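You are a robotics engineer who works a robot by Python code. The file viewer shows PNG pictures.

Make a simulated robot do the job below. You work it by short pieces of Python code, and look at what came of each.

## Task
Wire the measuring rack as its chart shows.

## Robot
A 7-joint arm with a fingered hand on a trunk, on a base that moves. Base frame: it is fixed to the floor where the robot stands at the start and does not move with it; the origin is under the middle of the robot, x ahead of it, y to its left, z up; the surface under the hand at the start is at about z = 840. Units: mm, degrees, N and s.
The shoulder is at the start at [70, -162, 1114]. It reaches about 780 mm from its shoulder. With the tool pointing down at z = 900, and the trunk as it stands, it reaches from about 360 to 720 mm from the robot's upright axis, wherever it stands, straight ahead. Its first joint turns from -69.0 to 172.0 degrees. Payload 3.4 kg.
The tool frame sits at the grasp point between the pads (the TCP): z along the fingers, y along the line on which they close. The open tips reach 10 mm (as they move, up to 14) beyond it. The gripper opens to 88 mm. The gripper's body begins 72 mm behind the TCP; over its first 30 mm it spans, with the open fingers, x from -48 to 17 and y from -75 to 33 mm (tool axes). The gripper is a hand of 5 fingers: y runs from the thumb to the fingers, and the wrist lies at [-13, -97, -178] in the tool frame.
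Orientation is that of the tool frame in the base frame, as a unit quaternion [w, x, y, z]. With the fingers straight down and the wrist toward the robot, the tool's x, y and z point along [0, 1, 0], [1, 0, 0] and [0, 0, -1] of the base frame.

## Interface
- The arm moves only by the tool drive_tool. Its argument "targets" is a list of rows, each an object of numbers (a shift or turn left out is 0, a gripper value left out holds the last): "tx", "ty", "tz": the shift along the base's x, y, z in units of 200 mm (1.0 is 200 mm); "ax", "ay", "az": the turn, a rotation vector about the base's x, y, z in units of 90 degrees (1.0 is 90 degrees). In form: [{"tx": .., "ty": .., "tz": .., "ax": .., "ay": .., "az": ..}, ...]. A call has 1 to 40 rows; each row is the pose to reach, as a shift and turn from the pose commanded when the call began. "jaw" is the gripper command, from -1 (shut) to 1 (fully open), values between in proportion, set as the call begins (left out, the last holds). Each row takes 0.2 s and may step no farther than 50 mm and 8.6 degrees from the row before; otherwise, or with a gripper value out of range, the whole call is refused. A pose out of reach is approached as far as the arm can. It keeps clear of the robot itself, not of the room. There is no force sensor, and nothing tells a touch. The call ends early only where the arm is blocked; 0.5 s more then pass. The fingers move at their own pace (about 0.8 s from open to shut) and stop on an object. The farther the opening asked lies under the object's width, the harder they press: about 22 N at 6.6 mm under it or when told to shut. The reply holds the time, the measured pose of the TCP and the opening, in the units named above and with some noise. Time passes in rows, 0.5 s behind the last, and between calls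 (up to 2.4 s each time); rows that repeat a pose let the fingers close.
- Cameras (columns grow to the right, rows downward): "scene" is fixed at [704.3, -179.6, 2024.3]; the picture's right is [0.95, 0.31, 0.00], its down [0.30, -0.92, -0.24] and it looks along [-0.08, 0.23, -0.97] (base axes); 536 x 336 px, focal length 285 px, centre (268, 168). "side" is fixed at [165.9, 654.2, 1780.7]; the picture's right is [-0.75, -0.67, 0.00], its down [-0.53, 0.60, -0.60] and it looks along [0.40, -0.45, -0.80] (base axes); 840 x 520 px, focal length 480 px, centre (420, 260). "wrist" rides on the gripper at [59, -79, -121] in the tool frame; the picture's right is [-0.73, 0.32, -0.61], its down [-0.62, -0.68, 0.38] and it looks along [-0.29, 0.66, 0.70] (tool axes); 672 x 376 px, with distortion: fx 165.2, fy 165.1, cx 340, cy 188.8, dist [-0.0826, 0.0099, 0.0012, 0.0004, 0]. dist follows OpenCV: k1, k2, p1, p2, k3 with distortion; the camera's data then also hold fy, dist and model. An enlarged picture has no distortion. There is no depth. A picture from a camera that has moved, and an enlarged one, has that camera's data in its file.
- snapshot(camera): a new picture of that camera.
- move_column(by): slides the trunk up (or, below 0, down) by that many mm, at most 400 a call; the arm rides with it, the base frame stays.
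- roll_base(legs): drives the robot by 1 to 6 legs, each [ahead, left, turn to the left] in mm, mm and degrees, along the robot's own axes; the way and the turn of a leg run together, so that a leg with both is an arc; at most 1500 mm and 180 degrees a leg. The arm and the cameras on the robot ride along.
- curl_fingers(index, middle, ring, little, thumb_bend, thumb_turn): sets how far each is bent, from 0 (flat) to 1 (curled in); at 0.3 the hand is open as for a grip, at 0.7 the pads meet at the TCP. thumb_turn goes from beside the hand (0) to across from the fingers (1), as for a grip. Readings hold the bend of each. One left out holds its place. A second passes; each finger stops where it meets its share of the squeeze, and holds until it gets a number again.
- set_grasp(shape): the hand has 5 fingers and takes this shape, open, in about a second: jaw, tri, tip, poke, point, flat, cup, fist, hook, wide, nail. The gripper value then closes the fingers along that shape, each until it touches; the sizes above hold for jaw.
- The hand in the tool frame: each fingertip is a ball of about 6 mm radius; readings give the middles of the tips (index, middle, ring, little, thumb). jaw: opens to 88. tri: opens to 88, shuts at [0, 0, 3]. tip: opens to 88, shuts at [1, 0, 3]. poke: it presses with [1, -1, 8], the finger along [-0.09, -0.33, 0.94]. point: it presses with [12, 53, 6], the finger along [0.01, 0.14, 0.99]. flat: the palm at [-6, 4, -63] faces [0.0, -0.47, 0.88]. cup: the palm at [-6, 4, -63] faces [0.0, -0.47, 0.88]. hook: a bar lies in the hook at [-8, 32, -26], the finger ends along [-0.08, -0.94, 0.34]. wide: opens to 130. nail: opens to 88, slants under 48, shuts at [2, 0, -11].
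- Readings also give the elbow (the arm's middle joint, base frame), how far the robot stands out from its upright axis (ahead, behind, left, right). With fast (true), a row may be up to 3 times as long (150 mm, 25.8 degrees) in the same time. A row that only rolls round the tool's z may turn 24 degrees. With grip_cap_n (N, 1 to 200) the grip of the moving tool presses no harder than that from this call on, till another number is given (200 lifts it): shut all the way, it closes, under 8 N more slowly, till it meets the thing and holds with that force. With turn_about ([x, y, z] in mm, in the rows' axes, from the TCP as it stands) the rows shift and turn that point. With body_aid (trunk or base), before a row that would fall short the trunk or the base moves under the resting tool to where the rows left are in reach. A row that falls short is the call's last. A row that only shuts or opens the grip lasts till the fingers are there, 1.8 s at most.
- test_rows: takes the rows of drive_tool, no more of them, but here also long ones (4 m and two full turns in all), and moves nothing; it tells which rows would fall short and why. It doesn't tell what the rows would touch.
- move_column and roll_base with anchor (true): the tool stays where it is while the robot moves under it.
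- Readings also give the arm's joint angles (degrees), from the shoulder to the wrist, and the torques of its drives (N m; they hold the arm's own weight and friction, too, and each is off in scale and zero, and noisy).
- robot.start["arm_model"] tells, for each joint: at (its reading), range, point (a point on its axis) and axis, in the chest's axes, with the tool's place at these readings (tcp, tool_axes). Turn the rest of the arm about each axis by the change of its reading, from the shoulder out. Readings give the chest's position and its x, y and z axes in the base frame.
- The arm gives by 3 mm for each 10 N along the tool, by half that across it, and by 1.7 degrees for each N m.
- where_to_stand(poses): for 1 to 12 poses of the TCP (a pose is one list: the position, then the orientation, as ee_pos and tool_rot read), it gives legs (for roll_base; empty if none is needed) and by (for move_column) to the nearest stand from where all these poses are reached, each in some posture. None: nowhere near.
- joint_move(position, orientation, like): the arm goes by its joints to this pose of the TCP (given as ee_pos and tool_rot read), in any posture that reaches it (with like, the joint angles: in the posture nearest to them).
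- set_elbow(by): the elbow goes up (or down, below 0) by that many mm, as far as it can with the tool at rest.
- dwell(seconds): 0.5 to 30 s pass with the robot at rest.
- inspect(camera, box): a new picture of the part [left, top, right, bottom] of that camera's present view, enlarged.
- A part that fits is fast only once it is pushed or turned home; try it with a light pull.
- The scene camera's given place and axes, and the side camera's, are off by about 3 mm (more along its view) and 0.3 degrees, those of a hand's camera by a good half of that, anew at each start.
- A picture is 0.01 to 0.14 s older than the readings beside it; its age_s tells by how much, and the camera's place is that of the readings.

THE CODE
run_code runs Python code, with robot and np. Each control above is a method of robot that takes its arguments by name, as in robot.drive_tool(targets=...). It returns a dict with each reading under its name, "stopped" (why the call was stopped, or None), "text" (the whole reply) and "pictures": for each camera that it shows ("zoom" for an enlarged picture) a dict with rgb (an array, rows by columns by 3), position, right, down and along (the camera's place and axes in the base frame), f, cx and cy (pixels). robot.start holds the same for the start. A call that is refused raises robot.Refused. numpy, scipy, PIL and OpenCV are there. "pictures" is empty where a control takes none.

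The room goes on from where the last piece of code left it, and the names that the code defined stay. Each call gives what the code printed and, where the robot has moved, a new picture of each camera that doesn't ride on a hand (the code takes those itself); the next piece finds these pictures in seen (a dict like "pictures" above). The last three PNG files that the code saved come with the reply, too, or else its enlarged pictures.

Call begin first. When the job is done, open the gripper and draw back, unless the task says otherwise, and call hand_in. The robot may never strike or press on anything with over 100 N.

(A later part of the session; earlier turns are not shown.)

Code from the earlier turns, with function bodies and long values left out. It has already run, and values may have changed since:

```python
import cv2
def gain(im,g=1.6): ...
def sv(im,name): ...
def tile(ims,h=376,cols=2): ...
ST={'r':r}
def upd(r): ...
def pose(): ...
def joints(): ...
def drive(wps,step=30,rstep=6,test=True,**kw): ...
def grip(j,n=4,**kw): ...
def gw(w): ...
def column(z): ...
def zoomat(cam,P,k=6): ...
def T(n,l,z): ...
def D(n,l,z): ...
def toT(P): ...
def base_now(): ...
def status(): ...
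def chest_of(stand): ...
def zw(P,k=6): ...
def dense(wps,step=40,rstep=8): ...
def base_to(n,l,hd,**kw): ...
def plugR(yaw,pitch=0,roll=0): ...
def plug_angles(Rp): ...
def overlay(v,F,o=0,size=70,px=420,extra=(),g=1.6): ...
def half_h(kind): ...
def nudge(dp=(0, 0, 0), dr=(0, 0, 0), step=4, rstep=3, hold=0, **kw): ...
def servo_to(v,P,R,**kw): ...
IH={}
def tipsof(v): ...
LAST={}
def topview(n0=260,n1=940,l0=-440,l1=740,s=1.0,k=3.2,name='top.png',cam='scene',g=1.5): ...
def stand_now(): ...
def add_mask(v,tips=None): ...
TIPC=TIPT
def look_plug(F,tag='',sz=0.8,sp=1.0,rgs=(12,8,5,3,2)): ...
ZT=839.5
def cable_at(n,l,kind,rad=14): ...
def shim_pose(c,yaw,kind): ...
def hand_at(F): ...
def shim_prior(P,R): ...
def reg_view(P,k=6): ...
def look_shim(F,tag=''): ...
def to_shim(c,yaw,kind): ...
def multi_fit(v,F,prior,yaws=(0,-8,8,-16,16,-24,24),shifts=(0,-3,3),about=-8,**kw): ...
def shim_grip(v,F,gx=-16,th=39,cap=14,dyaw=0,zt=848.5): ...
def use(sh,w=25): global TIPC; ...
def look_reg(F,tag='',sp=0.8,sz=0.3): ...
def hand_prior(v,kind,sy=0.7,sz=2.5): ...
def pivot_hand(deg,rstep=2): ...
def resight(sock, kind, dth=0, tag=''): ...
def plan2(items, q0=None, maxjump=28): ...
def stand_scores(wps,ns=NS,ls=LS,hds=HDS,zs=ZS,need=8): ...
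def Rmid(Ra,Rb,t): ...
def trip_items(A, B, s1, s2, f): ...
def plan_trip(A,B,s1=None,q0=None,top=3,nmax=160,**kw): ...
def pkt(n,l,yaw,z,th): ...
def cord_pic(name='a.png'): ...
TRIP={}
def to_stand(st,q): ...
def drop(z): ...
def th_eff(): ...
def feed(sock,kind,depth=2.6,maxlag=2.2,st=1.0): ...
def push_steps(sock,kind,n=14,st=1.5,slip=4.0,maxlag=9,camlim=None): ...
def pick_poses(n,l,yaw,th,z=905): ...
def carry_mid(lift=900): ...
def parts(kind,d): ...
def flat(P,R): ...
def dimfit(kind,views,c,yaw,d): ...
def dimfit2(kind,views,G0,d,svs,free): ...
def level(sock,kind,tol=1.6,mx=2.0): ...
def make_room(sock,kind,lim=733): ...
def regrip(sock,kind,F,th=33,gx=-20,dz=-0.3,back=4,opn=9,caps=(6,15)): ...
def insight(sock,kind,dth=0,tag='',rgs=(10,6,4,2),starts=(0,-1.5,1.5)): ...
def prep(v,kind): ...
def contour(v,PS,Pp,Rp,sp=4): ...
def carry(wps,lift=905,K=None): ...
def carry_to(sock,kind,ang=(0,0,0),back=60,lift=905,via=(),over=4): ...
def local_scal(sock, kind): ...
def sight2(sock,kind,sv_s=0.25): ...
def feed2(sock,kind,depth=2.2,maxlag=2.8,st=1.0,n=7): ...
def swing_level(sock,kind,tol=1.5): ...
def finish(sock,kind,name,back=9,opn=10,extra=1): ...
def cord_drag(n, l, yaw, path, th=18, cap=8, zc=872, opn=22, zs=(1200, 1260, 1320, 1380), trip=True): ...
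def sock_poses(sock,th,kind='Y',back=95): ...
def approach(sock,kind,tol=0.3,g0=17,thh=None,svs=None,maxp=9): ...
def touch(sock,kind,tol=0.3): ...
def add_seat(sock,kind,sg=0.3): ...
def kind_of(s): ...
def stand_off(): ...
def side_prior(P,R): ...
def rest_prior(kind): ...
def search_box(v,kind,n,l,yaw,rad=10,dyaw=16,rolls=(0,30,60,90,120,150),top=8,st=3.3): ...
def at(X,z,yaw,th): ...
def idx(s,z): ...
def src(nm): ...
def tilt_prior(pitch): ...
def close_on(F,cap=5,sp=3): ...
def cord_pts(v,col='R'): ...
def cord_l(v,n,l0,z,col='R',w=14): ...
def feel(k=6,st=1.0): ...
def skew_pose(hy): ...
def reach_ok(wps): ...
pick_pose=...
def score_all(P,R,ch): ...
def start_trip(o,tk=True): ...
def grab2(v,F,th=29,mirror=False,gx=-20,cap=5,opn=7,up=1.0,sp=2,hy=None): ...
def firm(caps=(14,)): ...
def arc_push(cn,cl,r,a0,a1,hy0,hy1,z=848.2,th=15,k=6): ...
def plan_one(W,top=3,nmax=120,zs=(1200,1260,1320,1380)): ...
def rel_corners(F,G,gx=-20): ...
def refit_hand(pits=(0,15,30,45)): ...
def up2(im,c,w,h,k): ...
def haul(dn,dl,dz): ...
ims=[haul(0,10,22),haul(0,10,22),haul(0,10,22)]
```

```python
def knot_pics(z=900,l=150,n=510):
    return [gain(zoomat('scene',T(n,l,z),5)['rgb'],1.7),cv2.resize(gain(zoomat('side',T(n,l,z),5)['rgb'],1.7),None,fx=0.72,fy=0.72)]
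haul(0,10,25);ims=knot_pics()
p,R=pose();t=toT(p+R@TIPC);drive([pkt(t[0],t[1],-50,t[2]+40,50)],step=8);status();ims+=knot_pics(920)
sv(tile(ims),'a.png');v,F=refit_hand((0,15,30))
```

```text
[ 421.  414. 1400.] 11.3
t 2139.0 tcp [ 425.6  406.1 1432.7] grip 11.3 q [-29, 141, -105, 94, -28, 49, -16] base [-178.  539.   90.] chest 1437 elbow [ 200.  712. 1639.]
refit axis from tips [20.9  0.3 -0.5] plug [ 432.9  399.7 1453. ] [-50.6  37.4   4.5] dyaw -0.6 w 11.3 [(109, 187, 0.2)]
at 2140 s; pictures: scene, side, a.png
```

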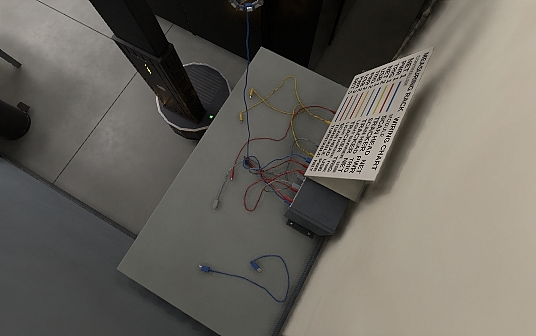

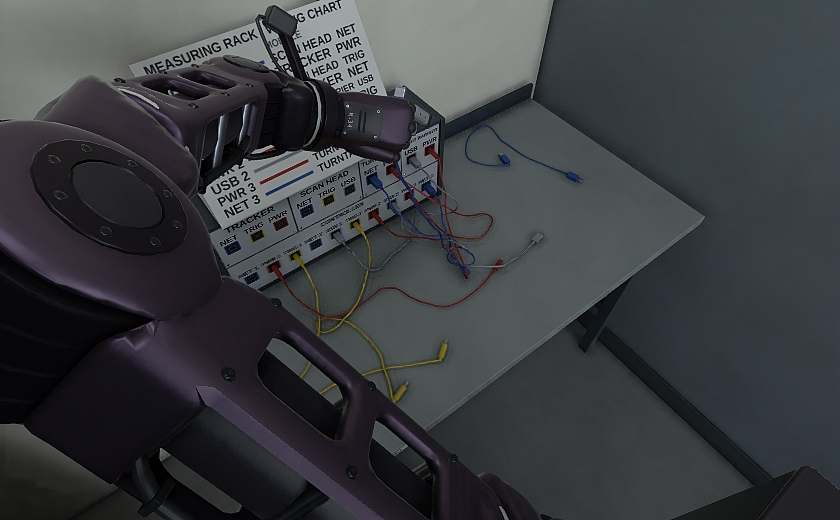

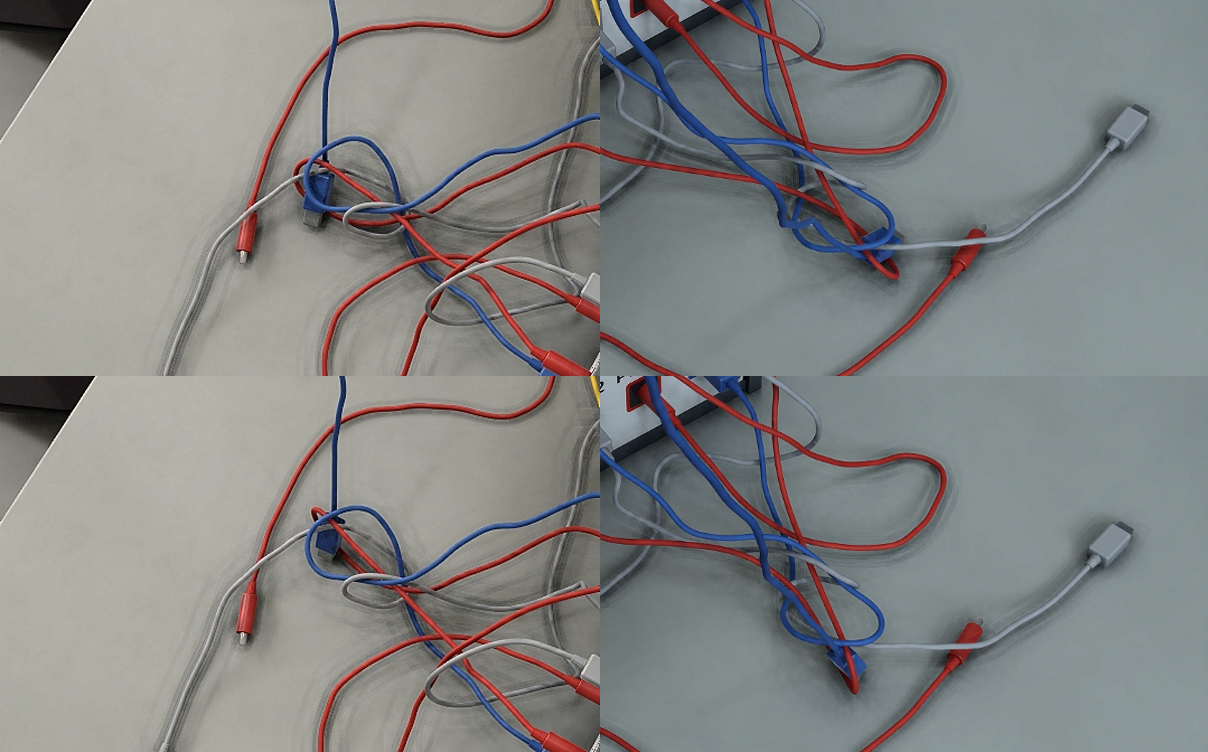

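```python
haul(-20,45,0);ims=knot_pics(920,190,490)
haul(-20,45,0);ims+=knot_pics(930,210,480)
sv(tile(ims),'a.png');v,F=refit_hand((0,15,30))
```

```text
[ 402.  458. 1441.] 10.8
[ 381.  503. 1441.] 10.6
refit axis from tips [20.6  0.2 -0.6] plug [ 392.6  493.5 1454.8] [-47.8  45.4   5.8] dyaw 2.2 w 10.6 [(114, 181, 0.27)]
at 2144 s; pictures: scene, side, a.png
```

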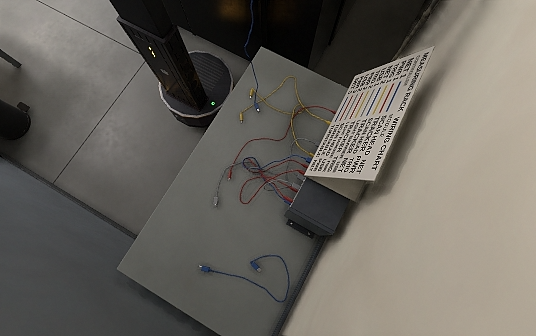

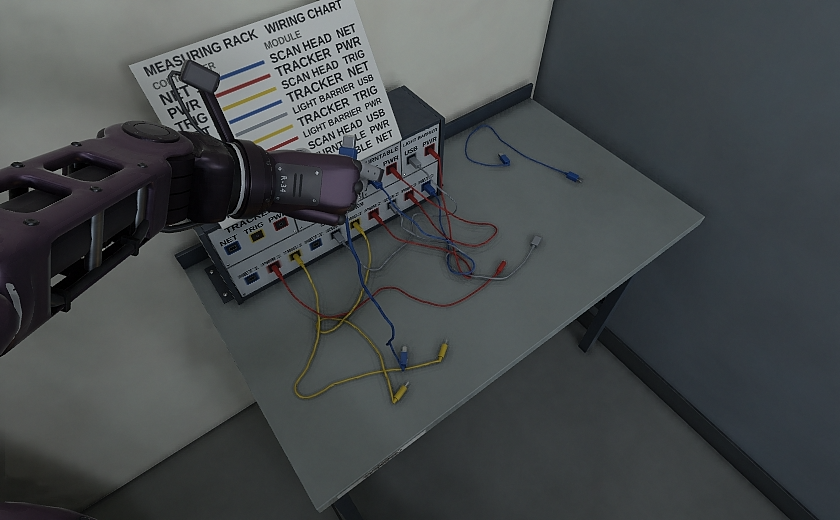

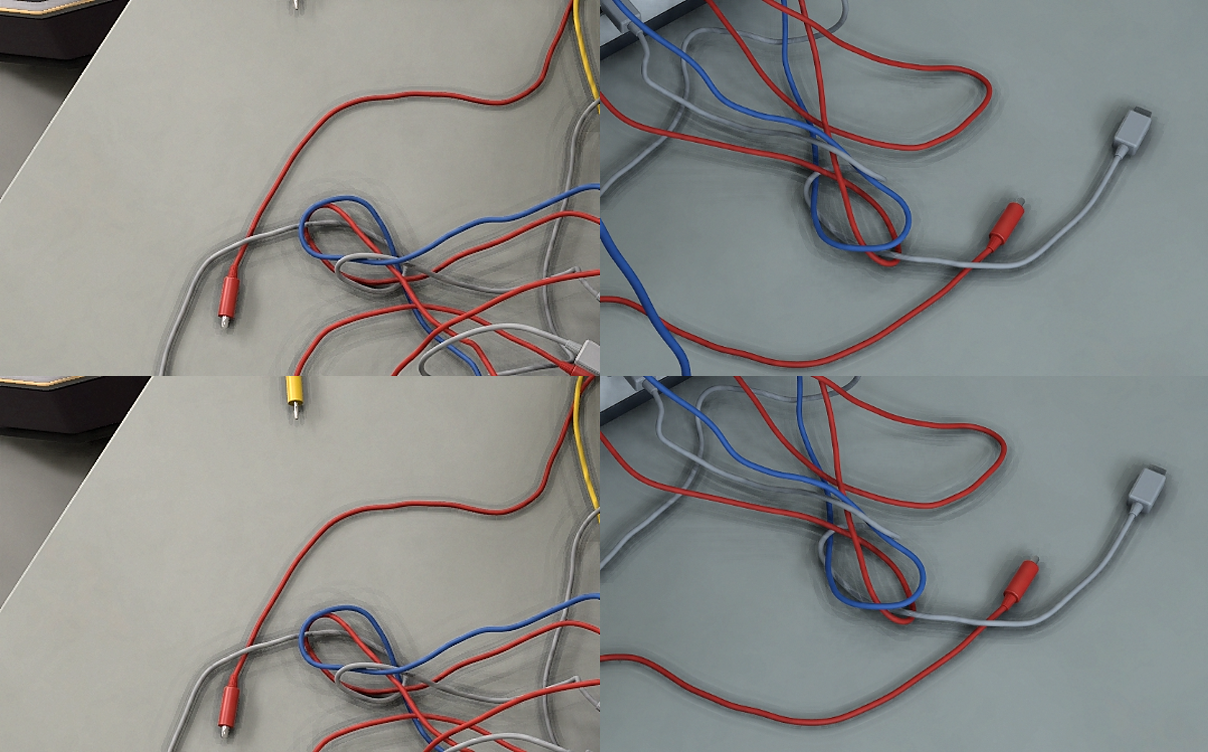

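```python
ims=knot_pics(860,440,410);sv(tile(ims),'a.png');topview(280,780,-150,700,s=0.8,k=4.5,name='b.png');status()
```

```text
t 2143.2 tcp [ 385.1  496.6 1432.5] grip 10.6 q [-29, 141, -105, 94, -28, 50, -16] base [-220.  629.   90.] chest 1436 elbow [ 160.  802. 1636.]
at 2144 s; pictures: a.png, b.png
```

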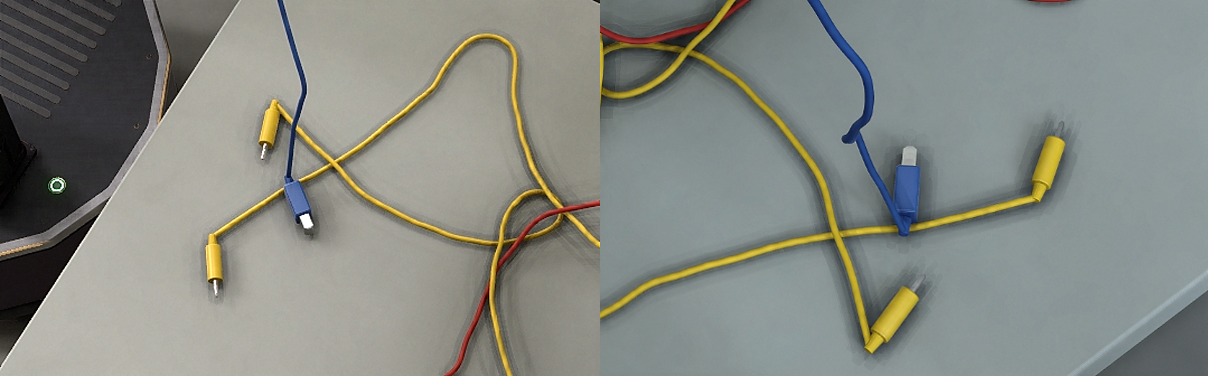

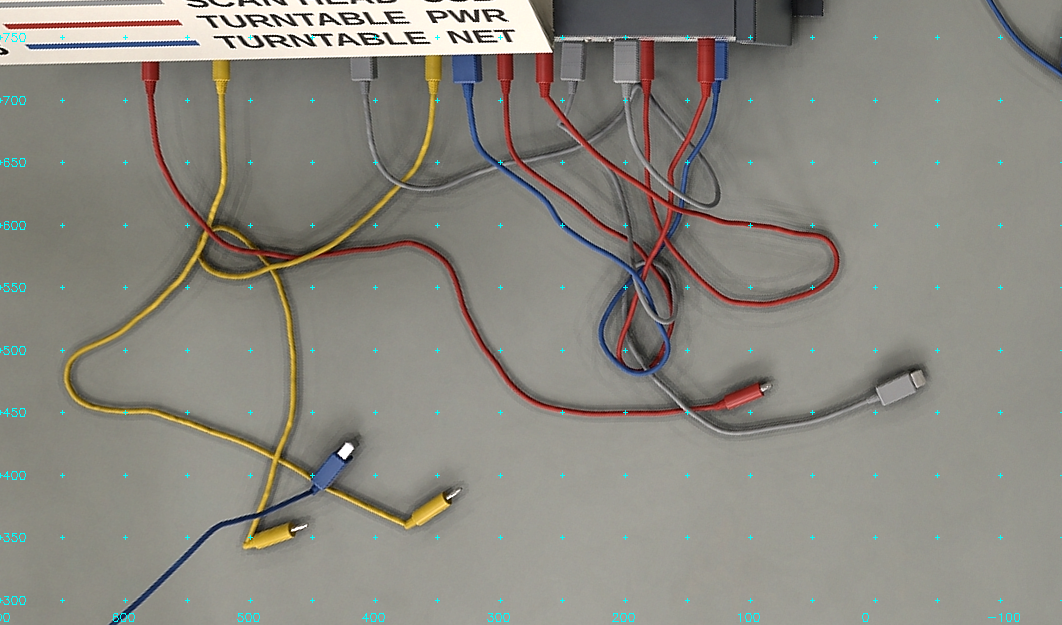

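```python
p,R=pose();t=toT(p+R@TIPC);ch=chest_of(stand_now())
for hy,t_,dn,dl in ((-50,60,0,0),(-50,70,30,0),(-30,70,30,0),(0,70,30,0),(0,80,40,-60),(-50,80,40,-60),(30,80,40,0)):
    W=[pkt(t[0]+dn,t[1]+dl,hy,1545,t_)];v_,qs=plan2([(P,R_,ch) for P,R_ in dense([pose()]+W)],joints())
    print(hy,t_,dn,dl,reach_ok(W),round(v_,1),None if qs is None else qs[-1].round())
```

```text
-50 60 0 0 True 9.6 [ -56.  136. -123.   87.   16.   51.  -53.]
-50 70 30 0 True 9.6 [ -55.  135. -117.   83.    1.   47.  -32.]
-30 70 30 0 True 6.8 [ -56.  140. -119.  101.   30.   20.  -68.]
0 70 30 0 True 4.2 [ -60.  131. -131.  115.  127.   48. -168.]
0 80 40 -60 True 3.1 [ -18.  143. -132.  111.  -16.  -35.  -46.]
-50 80 40 -60 True 9.6 [ -53.  127. -119.   82.   -7.   37.  -18.]
30 80 40 0 False -10 None
at 2144 s; pictures: scene, side
```

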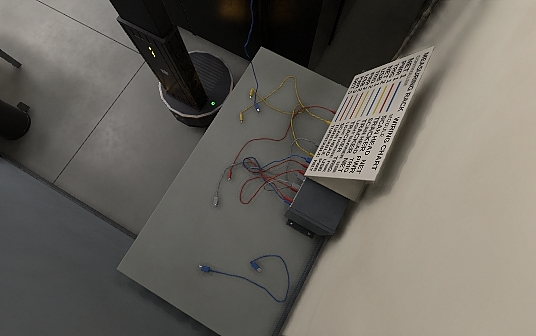

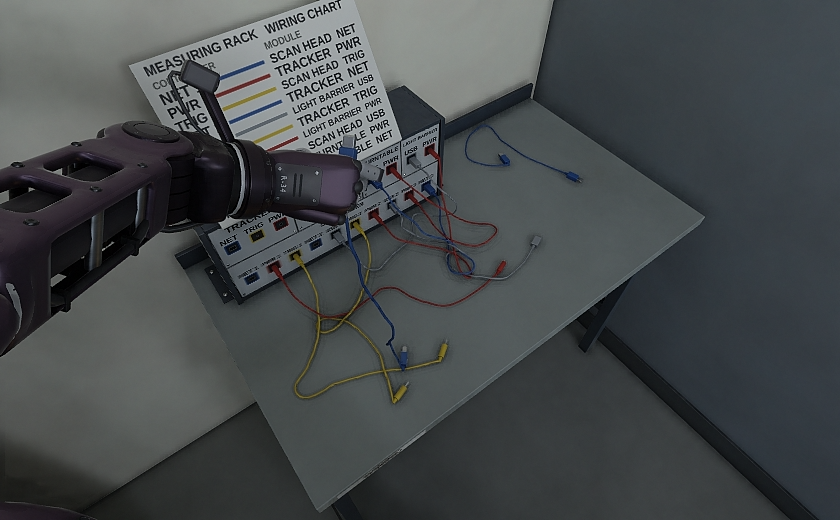

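```python
drive([pkt(t[0]+25,t[1]-40,-50,1480,62),pkt(t[0]+30,t[1]-60,-50,1550,75)],step=7,rstep=2);upd(robot.dwell(seconds=2.0));status()
p,R=pose();t=toT(p+R@TIPC);print(t.round())
X=T(t[0],t[1],905)
sv(tile([gain(zoomat('scene',X,6)['rgb'],1.7),cv2.resize(gain(zoomat('side',X,6)['rgb'],1.7),None,fx=0.72,fy=0.72)]),'a.png');v,F=refit_hand((0,15,30))
```

```text
t 2150.6 tcp [ 417.2  436.1 1544.2] grip 10.5 q [-35, 135, -119, 85, -31, 41, -7] base [-220.  629.   90.] chest 1437 elbow [ 179.  807. 1610.]
[ 411.  444. 1549.]
refit axis from tips [21.1  0.4 -0.9] plug [ 416.   438.5 1568.8] [-53.   70.6   6.9] dyaw -2.9 w 10.5 [(120, 181, 0.16)]
at 2151 s; pictures: scene, side, a.png
```

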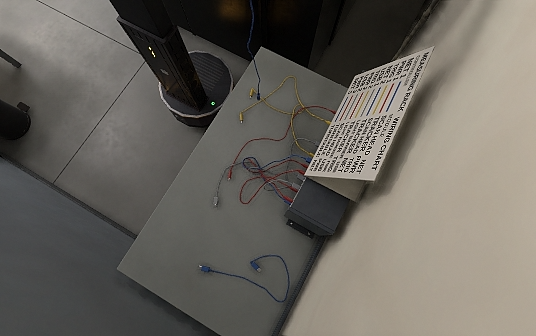

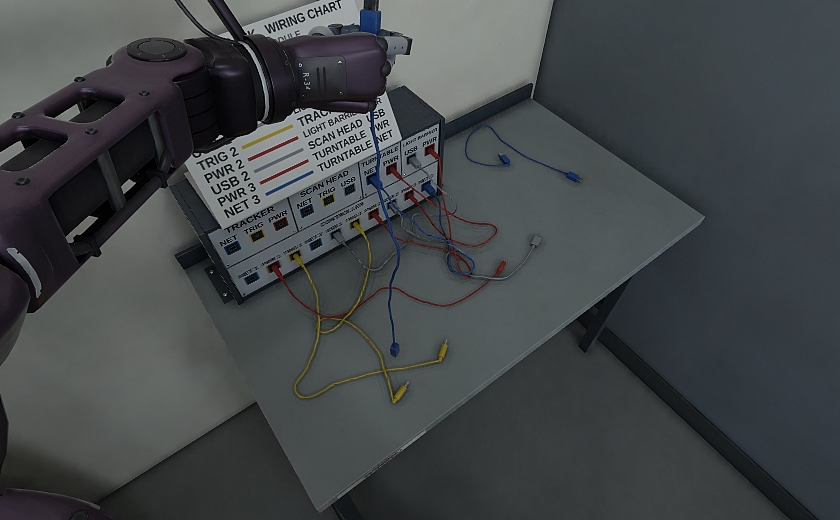

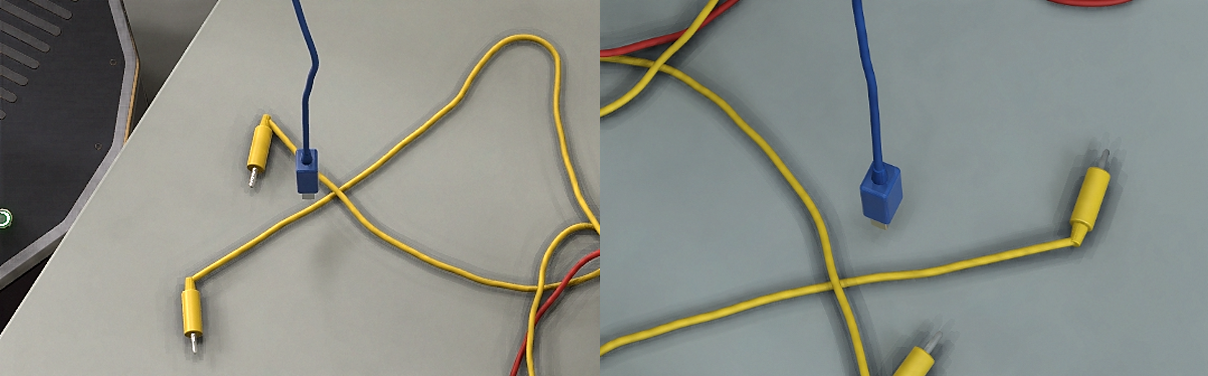

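```python
n,l,hd=base_now();base_to(n+50,l-18,hd);upd(robot.dwell(seconds=2.5));p,R=pose();t=toT(p+R@TIPC);print(t.round())
def pics2(X,k=6): return [gain(zoomat('scene',X,k)['rgb'],1.7),cv2.resize(gain(zoomat('side',X,k)['rgb'],1.7),None,fx=0.72,fy=0.72)]
ims=pics2(T(t[0],t[1],880))
nudge([0,0,-22],step=3);nudge(D(0.6*45,-0.8*45,-25),step=4);ims+=pics2(T(t[0]+15,t[1]-15,860))
sv(tile(ims),'a.png');status()
```

```text
[ 460.  427. 1550.]
t 2159.9 tcp [ 492.1  382.8 1497.7] grip 11.9 q [-32, 125, -121, 78, -30, 39, -4] base [-166.  612.   90.] chest 1437 elbow [ 262.  754. 1574.]
at 2160 s; pictures: scene, side, a.png
```

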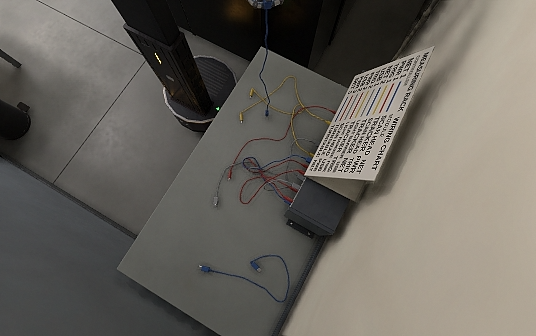

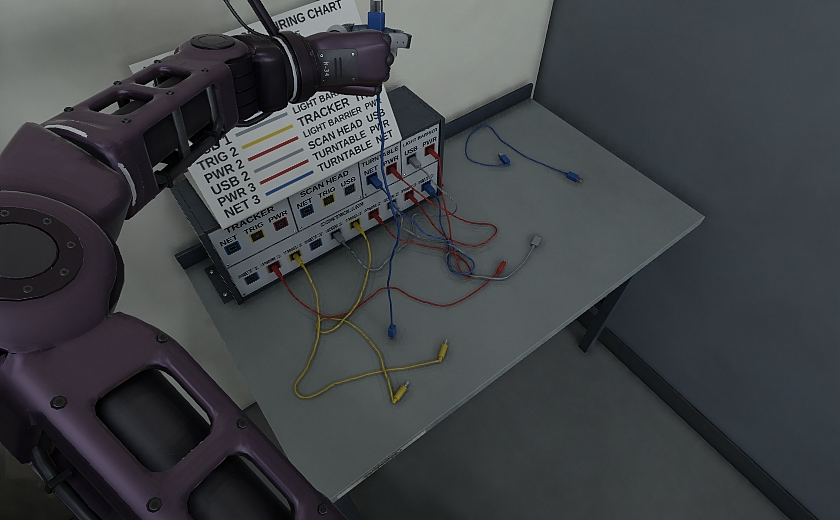

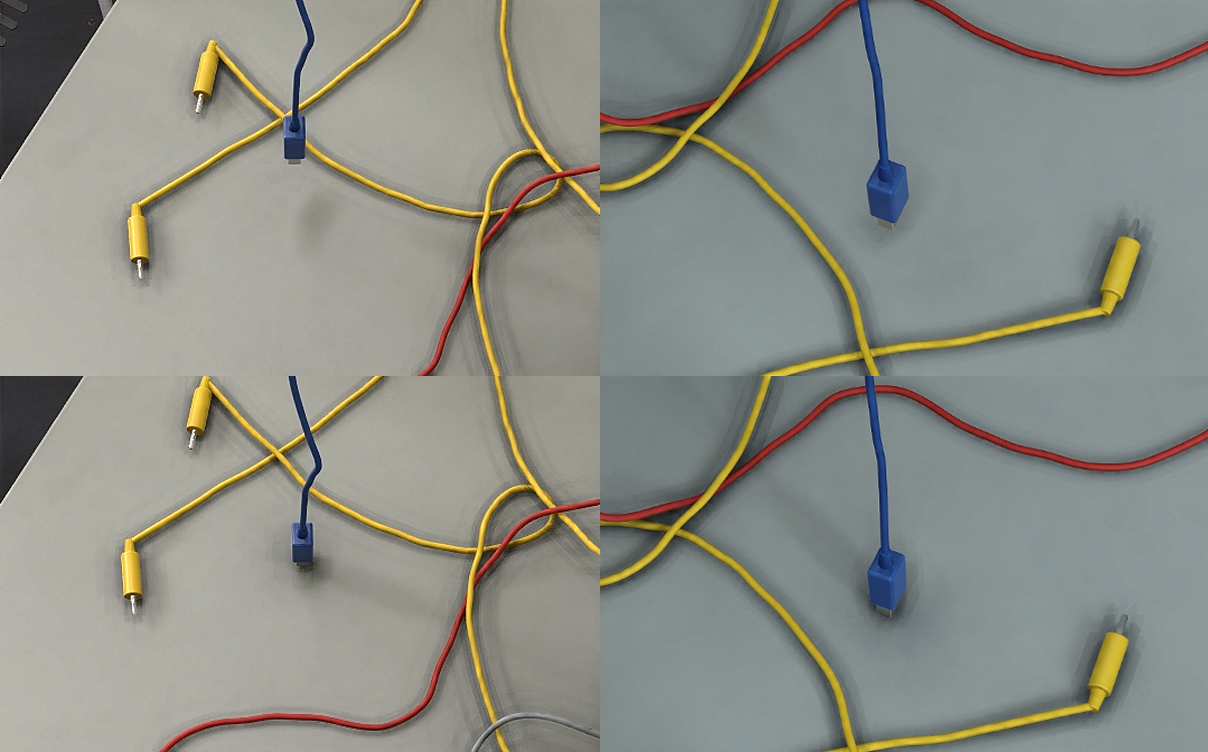

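```python
dd=np.array([np.cos(np.radians(-60)),np.sin(np.radians(-60))])
nudge(D(*(dd*25),-8),step=3);nudge(D(*(dd*55),-14),step=5);p,R=pose();t=toT(p+R@TIPC);print(t.round());ims=pics2(T(480,400,860))
nudge(D(*(dd*40),-30),step=5);ims+=pics2(T(485,395,860))
sv(tile(ims),'a.png');status()
```

```text
[ 528.  320. 1482.]
t 2171.1 tcp [ 553.5  278.6 1446.6] grip 11.0 q [39, 117, -146, 36, -71, 60, 1] base [-166.  612.   90.] chest 1437 elbow [ 275.  588. 1524.]
at 2171 s; pictures: scene, side, a.png
```

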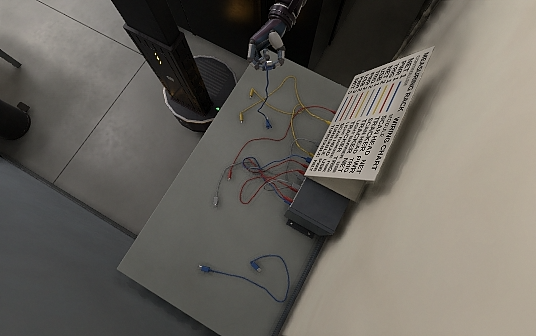

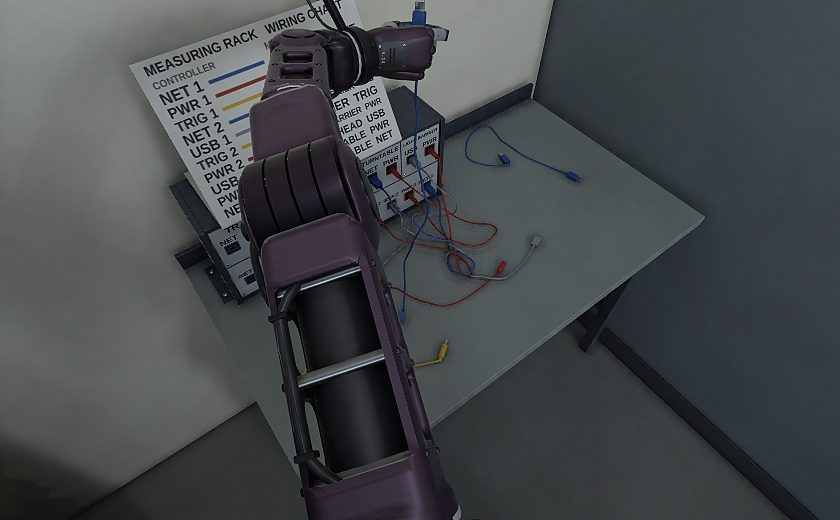

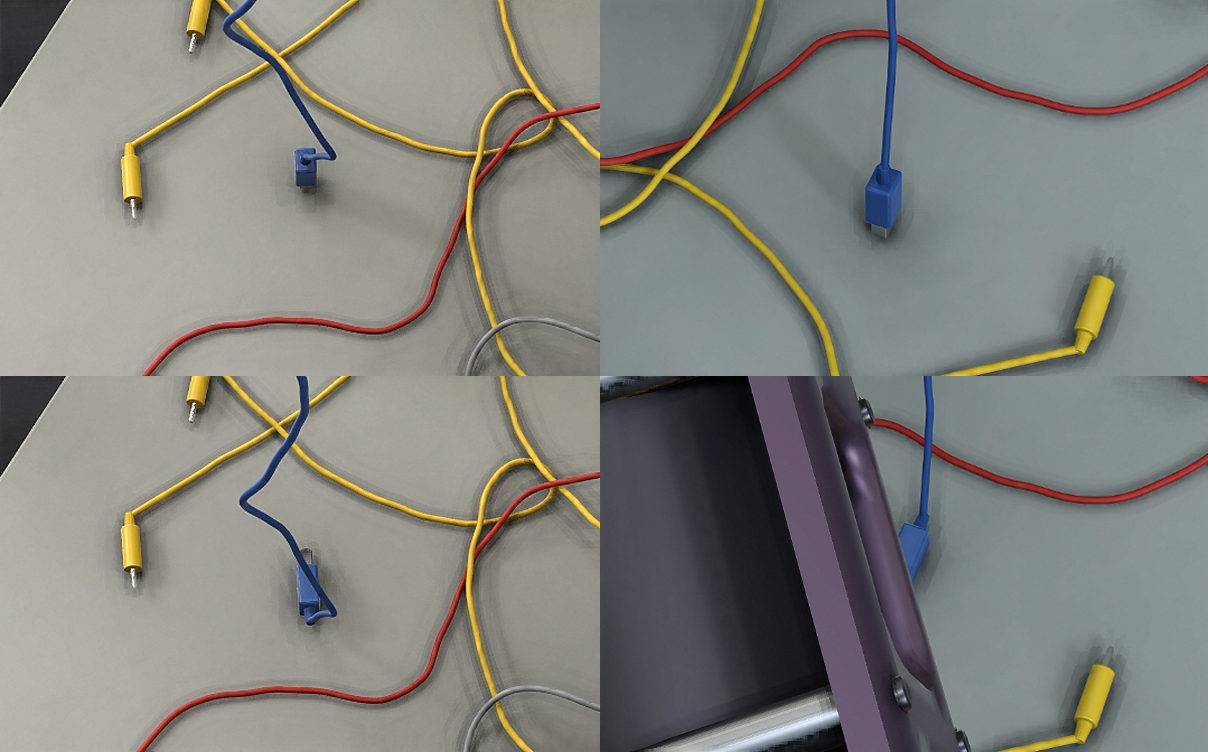

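```python
column(1437-30);n,l,hd=base_now();base_to(n+5,l-25,hd);column(1437-70)
X=T(490,385,846);v=zoomat('scene',X,6);sv(up2(gain(v['rgb'],1.7),(268,168),260,220,3),'a.png');status()
```

```text
t 2174.8 tcp [ 557.7  253.6 1375.6] grip 11.0 q [40, 117, -146, 36, -72, 60, 1] base [-161.  589.   90.] chest 1367 elbow [ 282.  560. 1452.]
at 2175 s; pictures: scene, side, a.png
```

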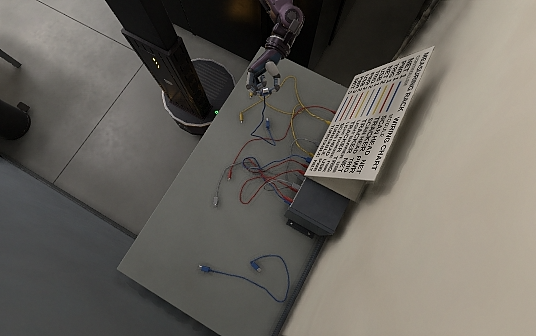

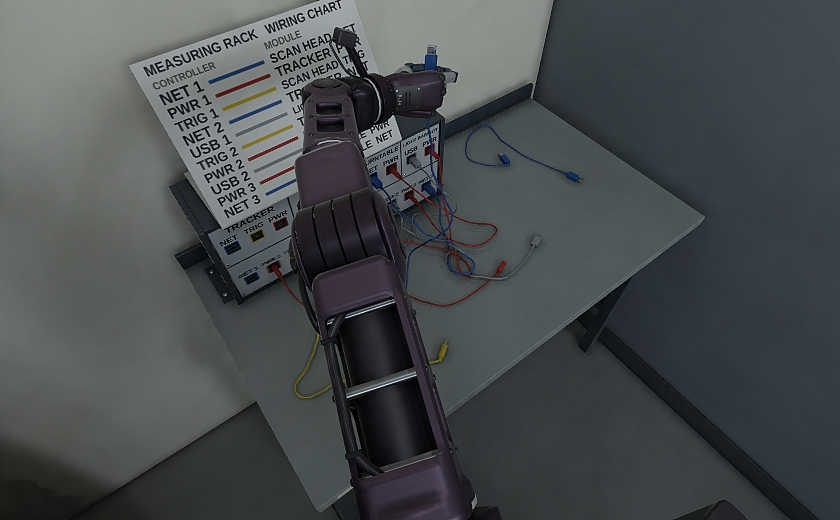

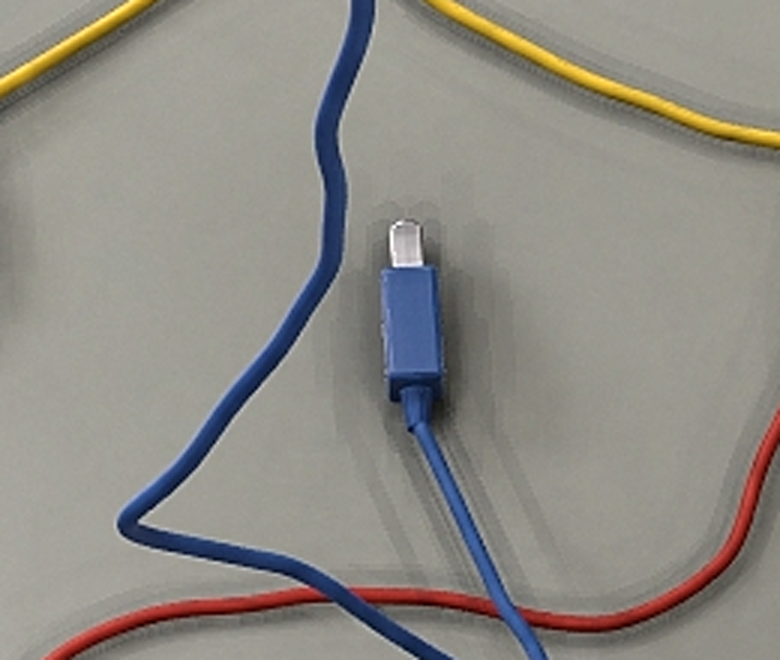

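```python
sock,kind='NET1','B'
A=[pose(),pkt(540,370,-45,1250,62),pkt(530,450,-30,1130,48)]
B=[pkt(540,540,-10,1000,35),pkt(600,650,0,870,32),pkt(600,650,0,847,32),pkt(620,620,0,900,32)]+sock_poses(sock,28)
st=stand_now();print(np.round(st),reach_ok(A[1:]),plan2([(P,R,chest_of(st)) for P,R in dense(A)],joints())[0])
for hds in ((90,),(75,),(60,)):
  S2=stand_scores(B,hds=hds,zs=(1200,1260,1320,1367));out=[]
  for x,u in sorted(S2.items(),key=lambda kv:-kv[1])[:25]:
    v_,qs=plan2([(P,R,chest_of(x)) for P,R in dense(B)])
    if v_>0: out.append((round(v_,1),x,qs[0].round().astype(int).tolist(),qs[-1].round().astype(int).tolist()))
  for x in sorted(out,reverse=True)[:3]: print(x)
```

```text
[-161.  589.   90. 1367.] True 13.314058223775767
(27.7, (-20, 660, 90, 1260), [1, 118, -107, 118, -133, 38, 61], [18, 88, -117, 52, -80, 30, -5])
(22.5, (-20, 600, 90, 1260), [-11, 120, -88, 120, -121, 41, 56], [-10, 88, -71, 52, -93, 44, -3])
(20.3, (-20, 660, 90, 1200), [-22, 126, -100, 122, -144, 23, 75], [19, 100, -109, 64, -90, 35, -3])
(21.2, (-20, 718, 75, 1320), [6, 109, -96, 113, -137, 52, 53], [-14, 70, -32, 40, -130, 51, -14])
(19.6, (-20, 718, 75, 1260), [-5, 120, -90, 120, -135, 46, 54], [-31, 88, -37, 58, -114, 47, -3])
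(19.1, (-80, 718, 75, 1200), [5, 128, -90, 110, -116, 43, 25], [14, 86, -71, 36, -102, 49, -30])
at 2176 s; pictures: scene, side
```

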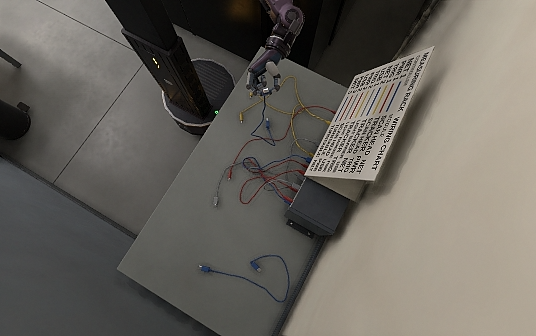

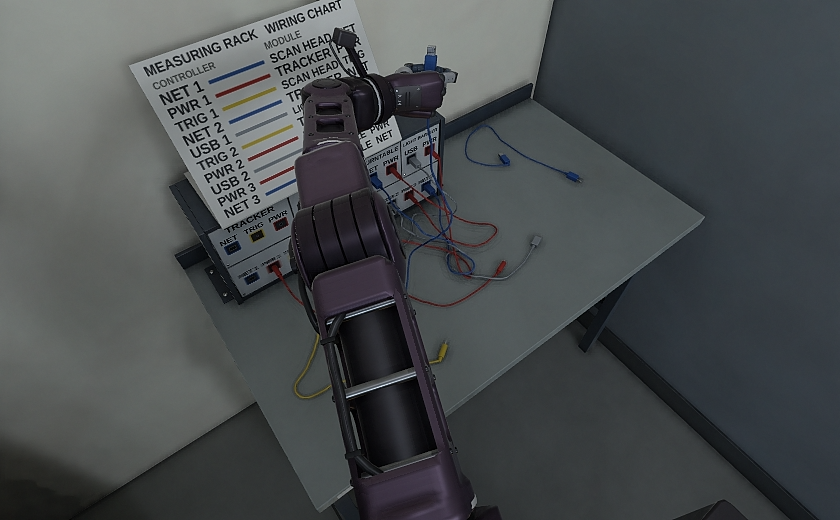

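```python
drive([pkt(560,330,-45,1300,62)],step=14,rstep=4);column(1260)
TRIP['s2']=(-60,640,90,1260)
carry([pkt(575,430,-30,1100,45),pkt(580,520,-10,1000,35),pkt(590,620,0,930,33)],lift=0);status()
v,F=refit_hand((0,15,30));print(th_eff())
X=T(490,385,846);w=zoomat('scene',X,6);sv(up2(gain(w['rgb'],1.7),(268,168),260,220,3),'a.png');topview(280,780,50,720,s=0.8,k=4.5,name='b.png')
```

```text
t 2190.9 tcp [593.4 619.  920.3] grip 10.3 q [26, 106, -107, 94, -119, 51, 28] base [-61. 641.  90.] chest 1263 elbow [ 403.  679. 1309.]
refit axis from tips [20.7  0.6 -1.4] plug [608.5 620.2 937.6] [ 1.5 28.1  0.7] dyaw 1.5 w 10.3 [(117, 180, 0.17)]
5.3104674262295966
at 2191 s; pictures: scene, side, a.png, b.png
```

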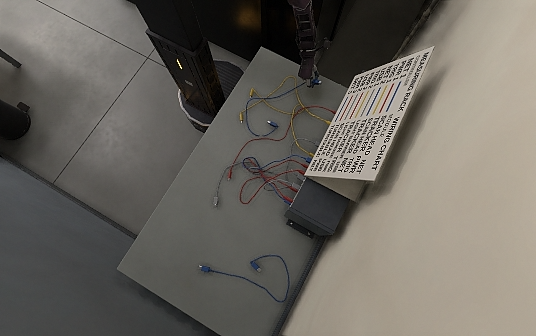

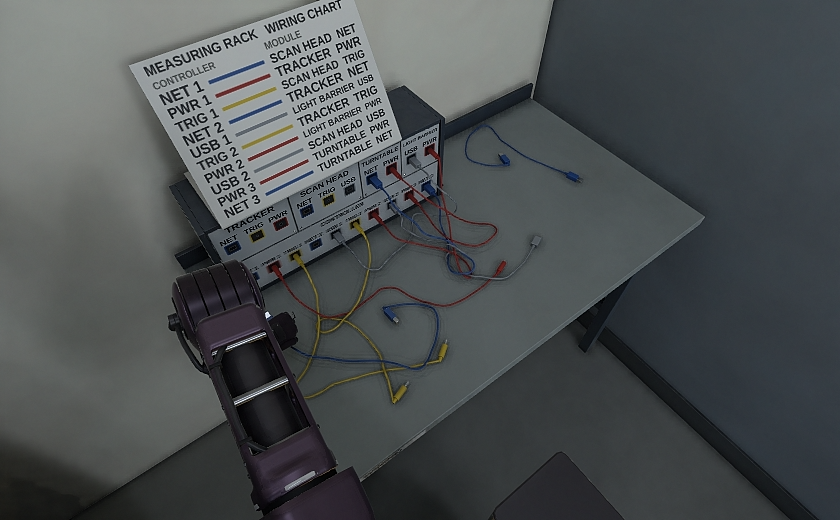

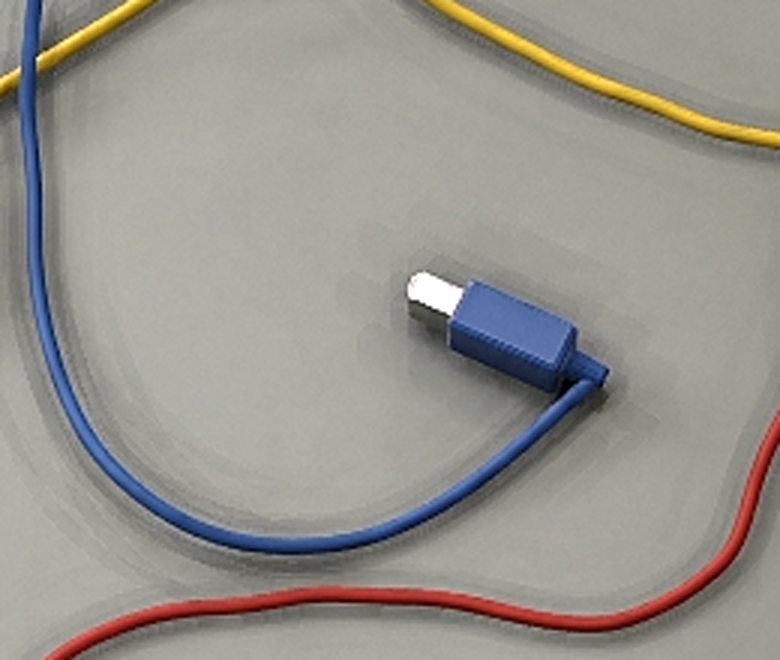

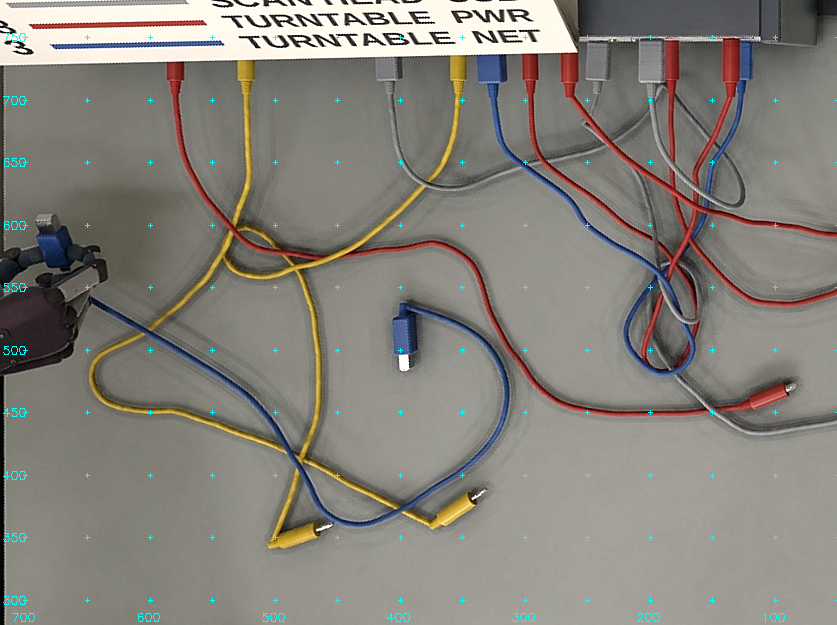

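```python
r=base_to(-20,660,90,anchor=True)
def level_on_table(n,l,yaw,th=33,cap=18):
    hh=half_h(IH['kind']);z0=ZT+max(hh,6.6)+0.9
    drive([pkt(n,l,yaw,875,th),pkt(n,l,yaw,z0+9,th)],step=14,rstep=4);ims=[]
    for z in (z0+3,z0):
        drive([pkt(n,l,yaw,z,th)],step=1.5);v,F=refit_hand((0,10,20));ims.append(overlay(v,F,extra=tipsof(v)))
    if cap: grip(-1,n=4,grip_cap_n=2);grip(-1,n=4,grip_cap_n=8);ims.append(firm((cap,)))
    print(th_eff());return ims
ims=level_on_table(610,645,0,th=33,cap=17);sv(tile(ims),'a.png');status()
```

```text
refit axis from tips [21.1  0.7 -1.1] plug [631.6 647.4 859. ] [ 2.3 21.3  1.2] dyaw 2.4 w 10.3 [(123, 185, 0.13)]
refit axis from tips [21.9  0.3 -0.8] plug [633.3 646.6 853.3] [ 3.3 15.6  1.2] dyaw 2.7 w 10.6 [(126, 188, 0.14)]
cap17 axis from tips [21.4  0.3 -1. ] plug [632.9 647.5 849. ] [5.2 6.  0.9] dyaw 4.7 w 9.8 [(115, 192, 0.09)]
27.17088095738371
t 2200.3 tcp [617.1 644.7 838.6] grip 9.8 q [26, 90, -114, 84, -121, 46, 39] base [-21. 659.  90.] chest 1264 elbow [ 448.  731. 1237.]
at 2200 s; pictures: scene, side, a.png
```

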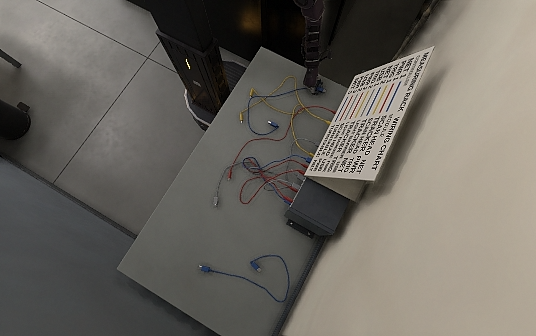

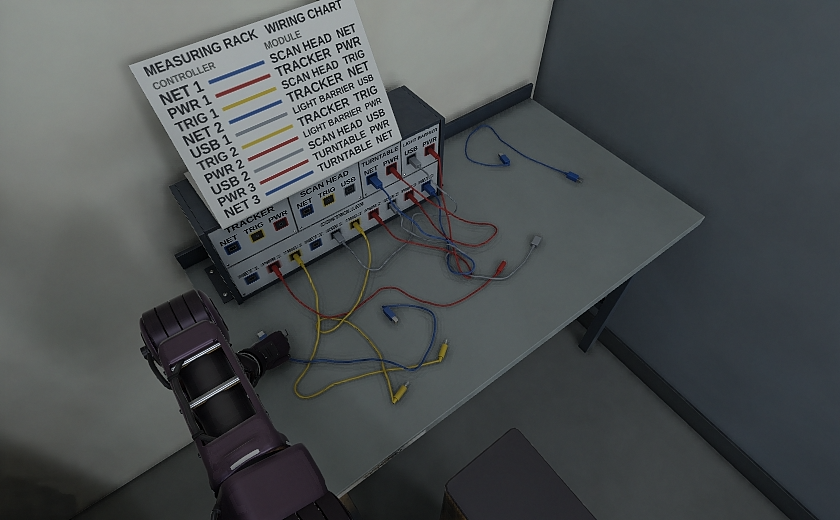

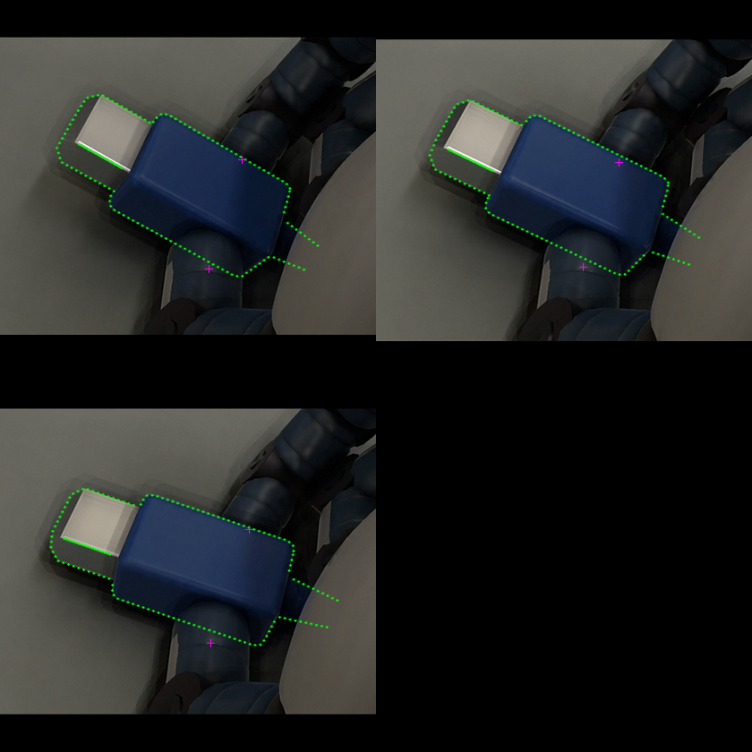

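```python
F=dict(LAST['F']);grip(gw(21.5),n=4,grip_cap_n=200)
F['R']=plugR(plug_angles(F['R'])[0]);F['P']=T(*toT(F['P'])[:2],846.3)
v,F=look_plug(F,'open',sp=5);ims=[overlay(v,F,extra=tipsof(v))]
G,GR=pick_pose(F,32,False,-20,0.5);servo_to(v,G,GR,step=2,rstep=2);v,F=look_plug(F,'at',sp=5)
ims+=close_on(F);ims.append(firm((17,)));print(th_eff());sv(tile(ims),'a.png')
```

```text
open axis from tips [20.4 -0.7 -1. ] plug [631.2 648.6 850.5] [14.5  9.2  1.1] dyaw 14.2 w 21.3 [(126, 188, 0.11)]
at axis from tips [20.3 -2.1 -2. ] plug [631.8 649.6 848.6] [17.7  8.7 -5.5] dyaw 3.1 w 21.3 [(28, 188, 0.56)]
shut axis from tips [21.8  0.1  0.5] plug [632.4 652.5 850.9] [24.   8.8 -1. ] dyaw 9.6 w 12.4 [(129, 187, 0.12)]
held axis from tips [21.8  0.   0.5] plug [631.5 653.3 858.9] [24.3  9.7 -1.1] dyaw 9.9 w 12.4 [(128, 188, 0.13)]
cap17 axis from tips [21.3 -0.1  1. ] plug [631.2 652.3 859.9] [22.3 11.6 -2.2] dyaw 7.9 w 11.2 [(125, 187, 0.12)]
20.65749470032093
at 2209 s; pictures: scene, side, a.png
```

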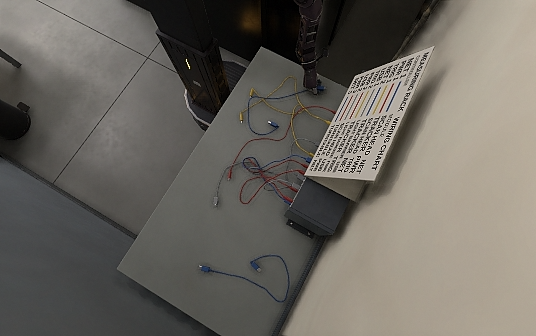

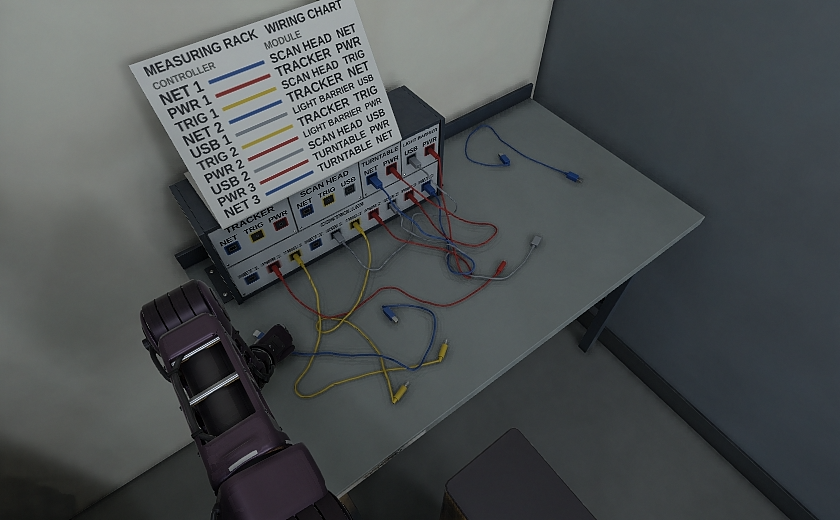

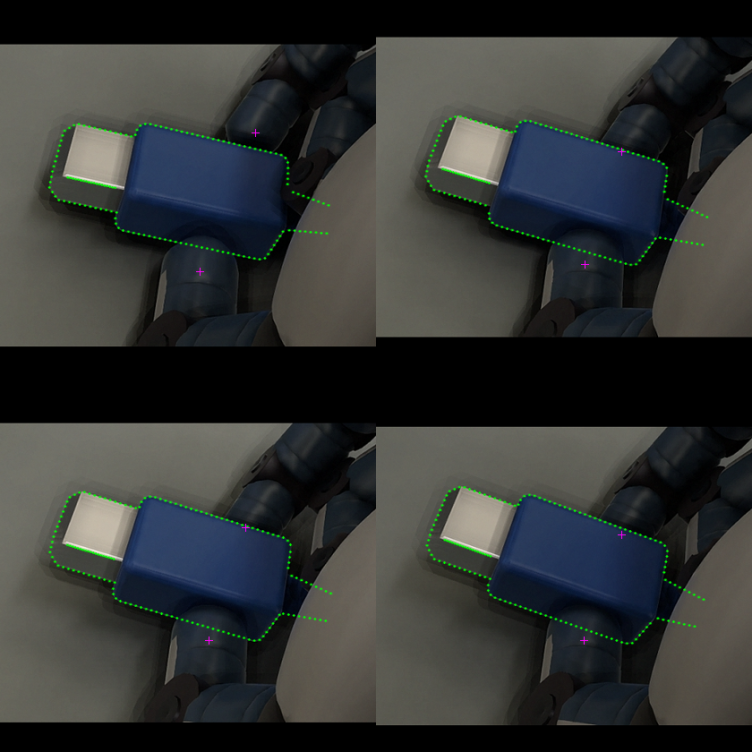

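```python
nudge([0,0,-9],step=2);grip(gw(27),n=4,grip_cap_n=200);nudge([0,0,35],step=8)
drive([pkt(590,630,25,885,29)],step=12);v=add_mask(zw(T(620,647,845),4.5))
F=search_box(v,'B',618,647,32,rad=12,dyaw=24,rolls=(0,));sv(tile([overlay(v,F),gain(zw(T(600,630,845),2.2)['rgb'],1.8)]),'a.png')
```

```text
found [628.3 657.3 847.1] [ 28.7  -0.2 -14. ] [(111, 171, 0.14)]
at 2215 s; pictures: scene, side, a.png
```

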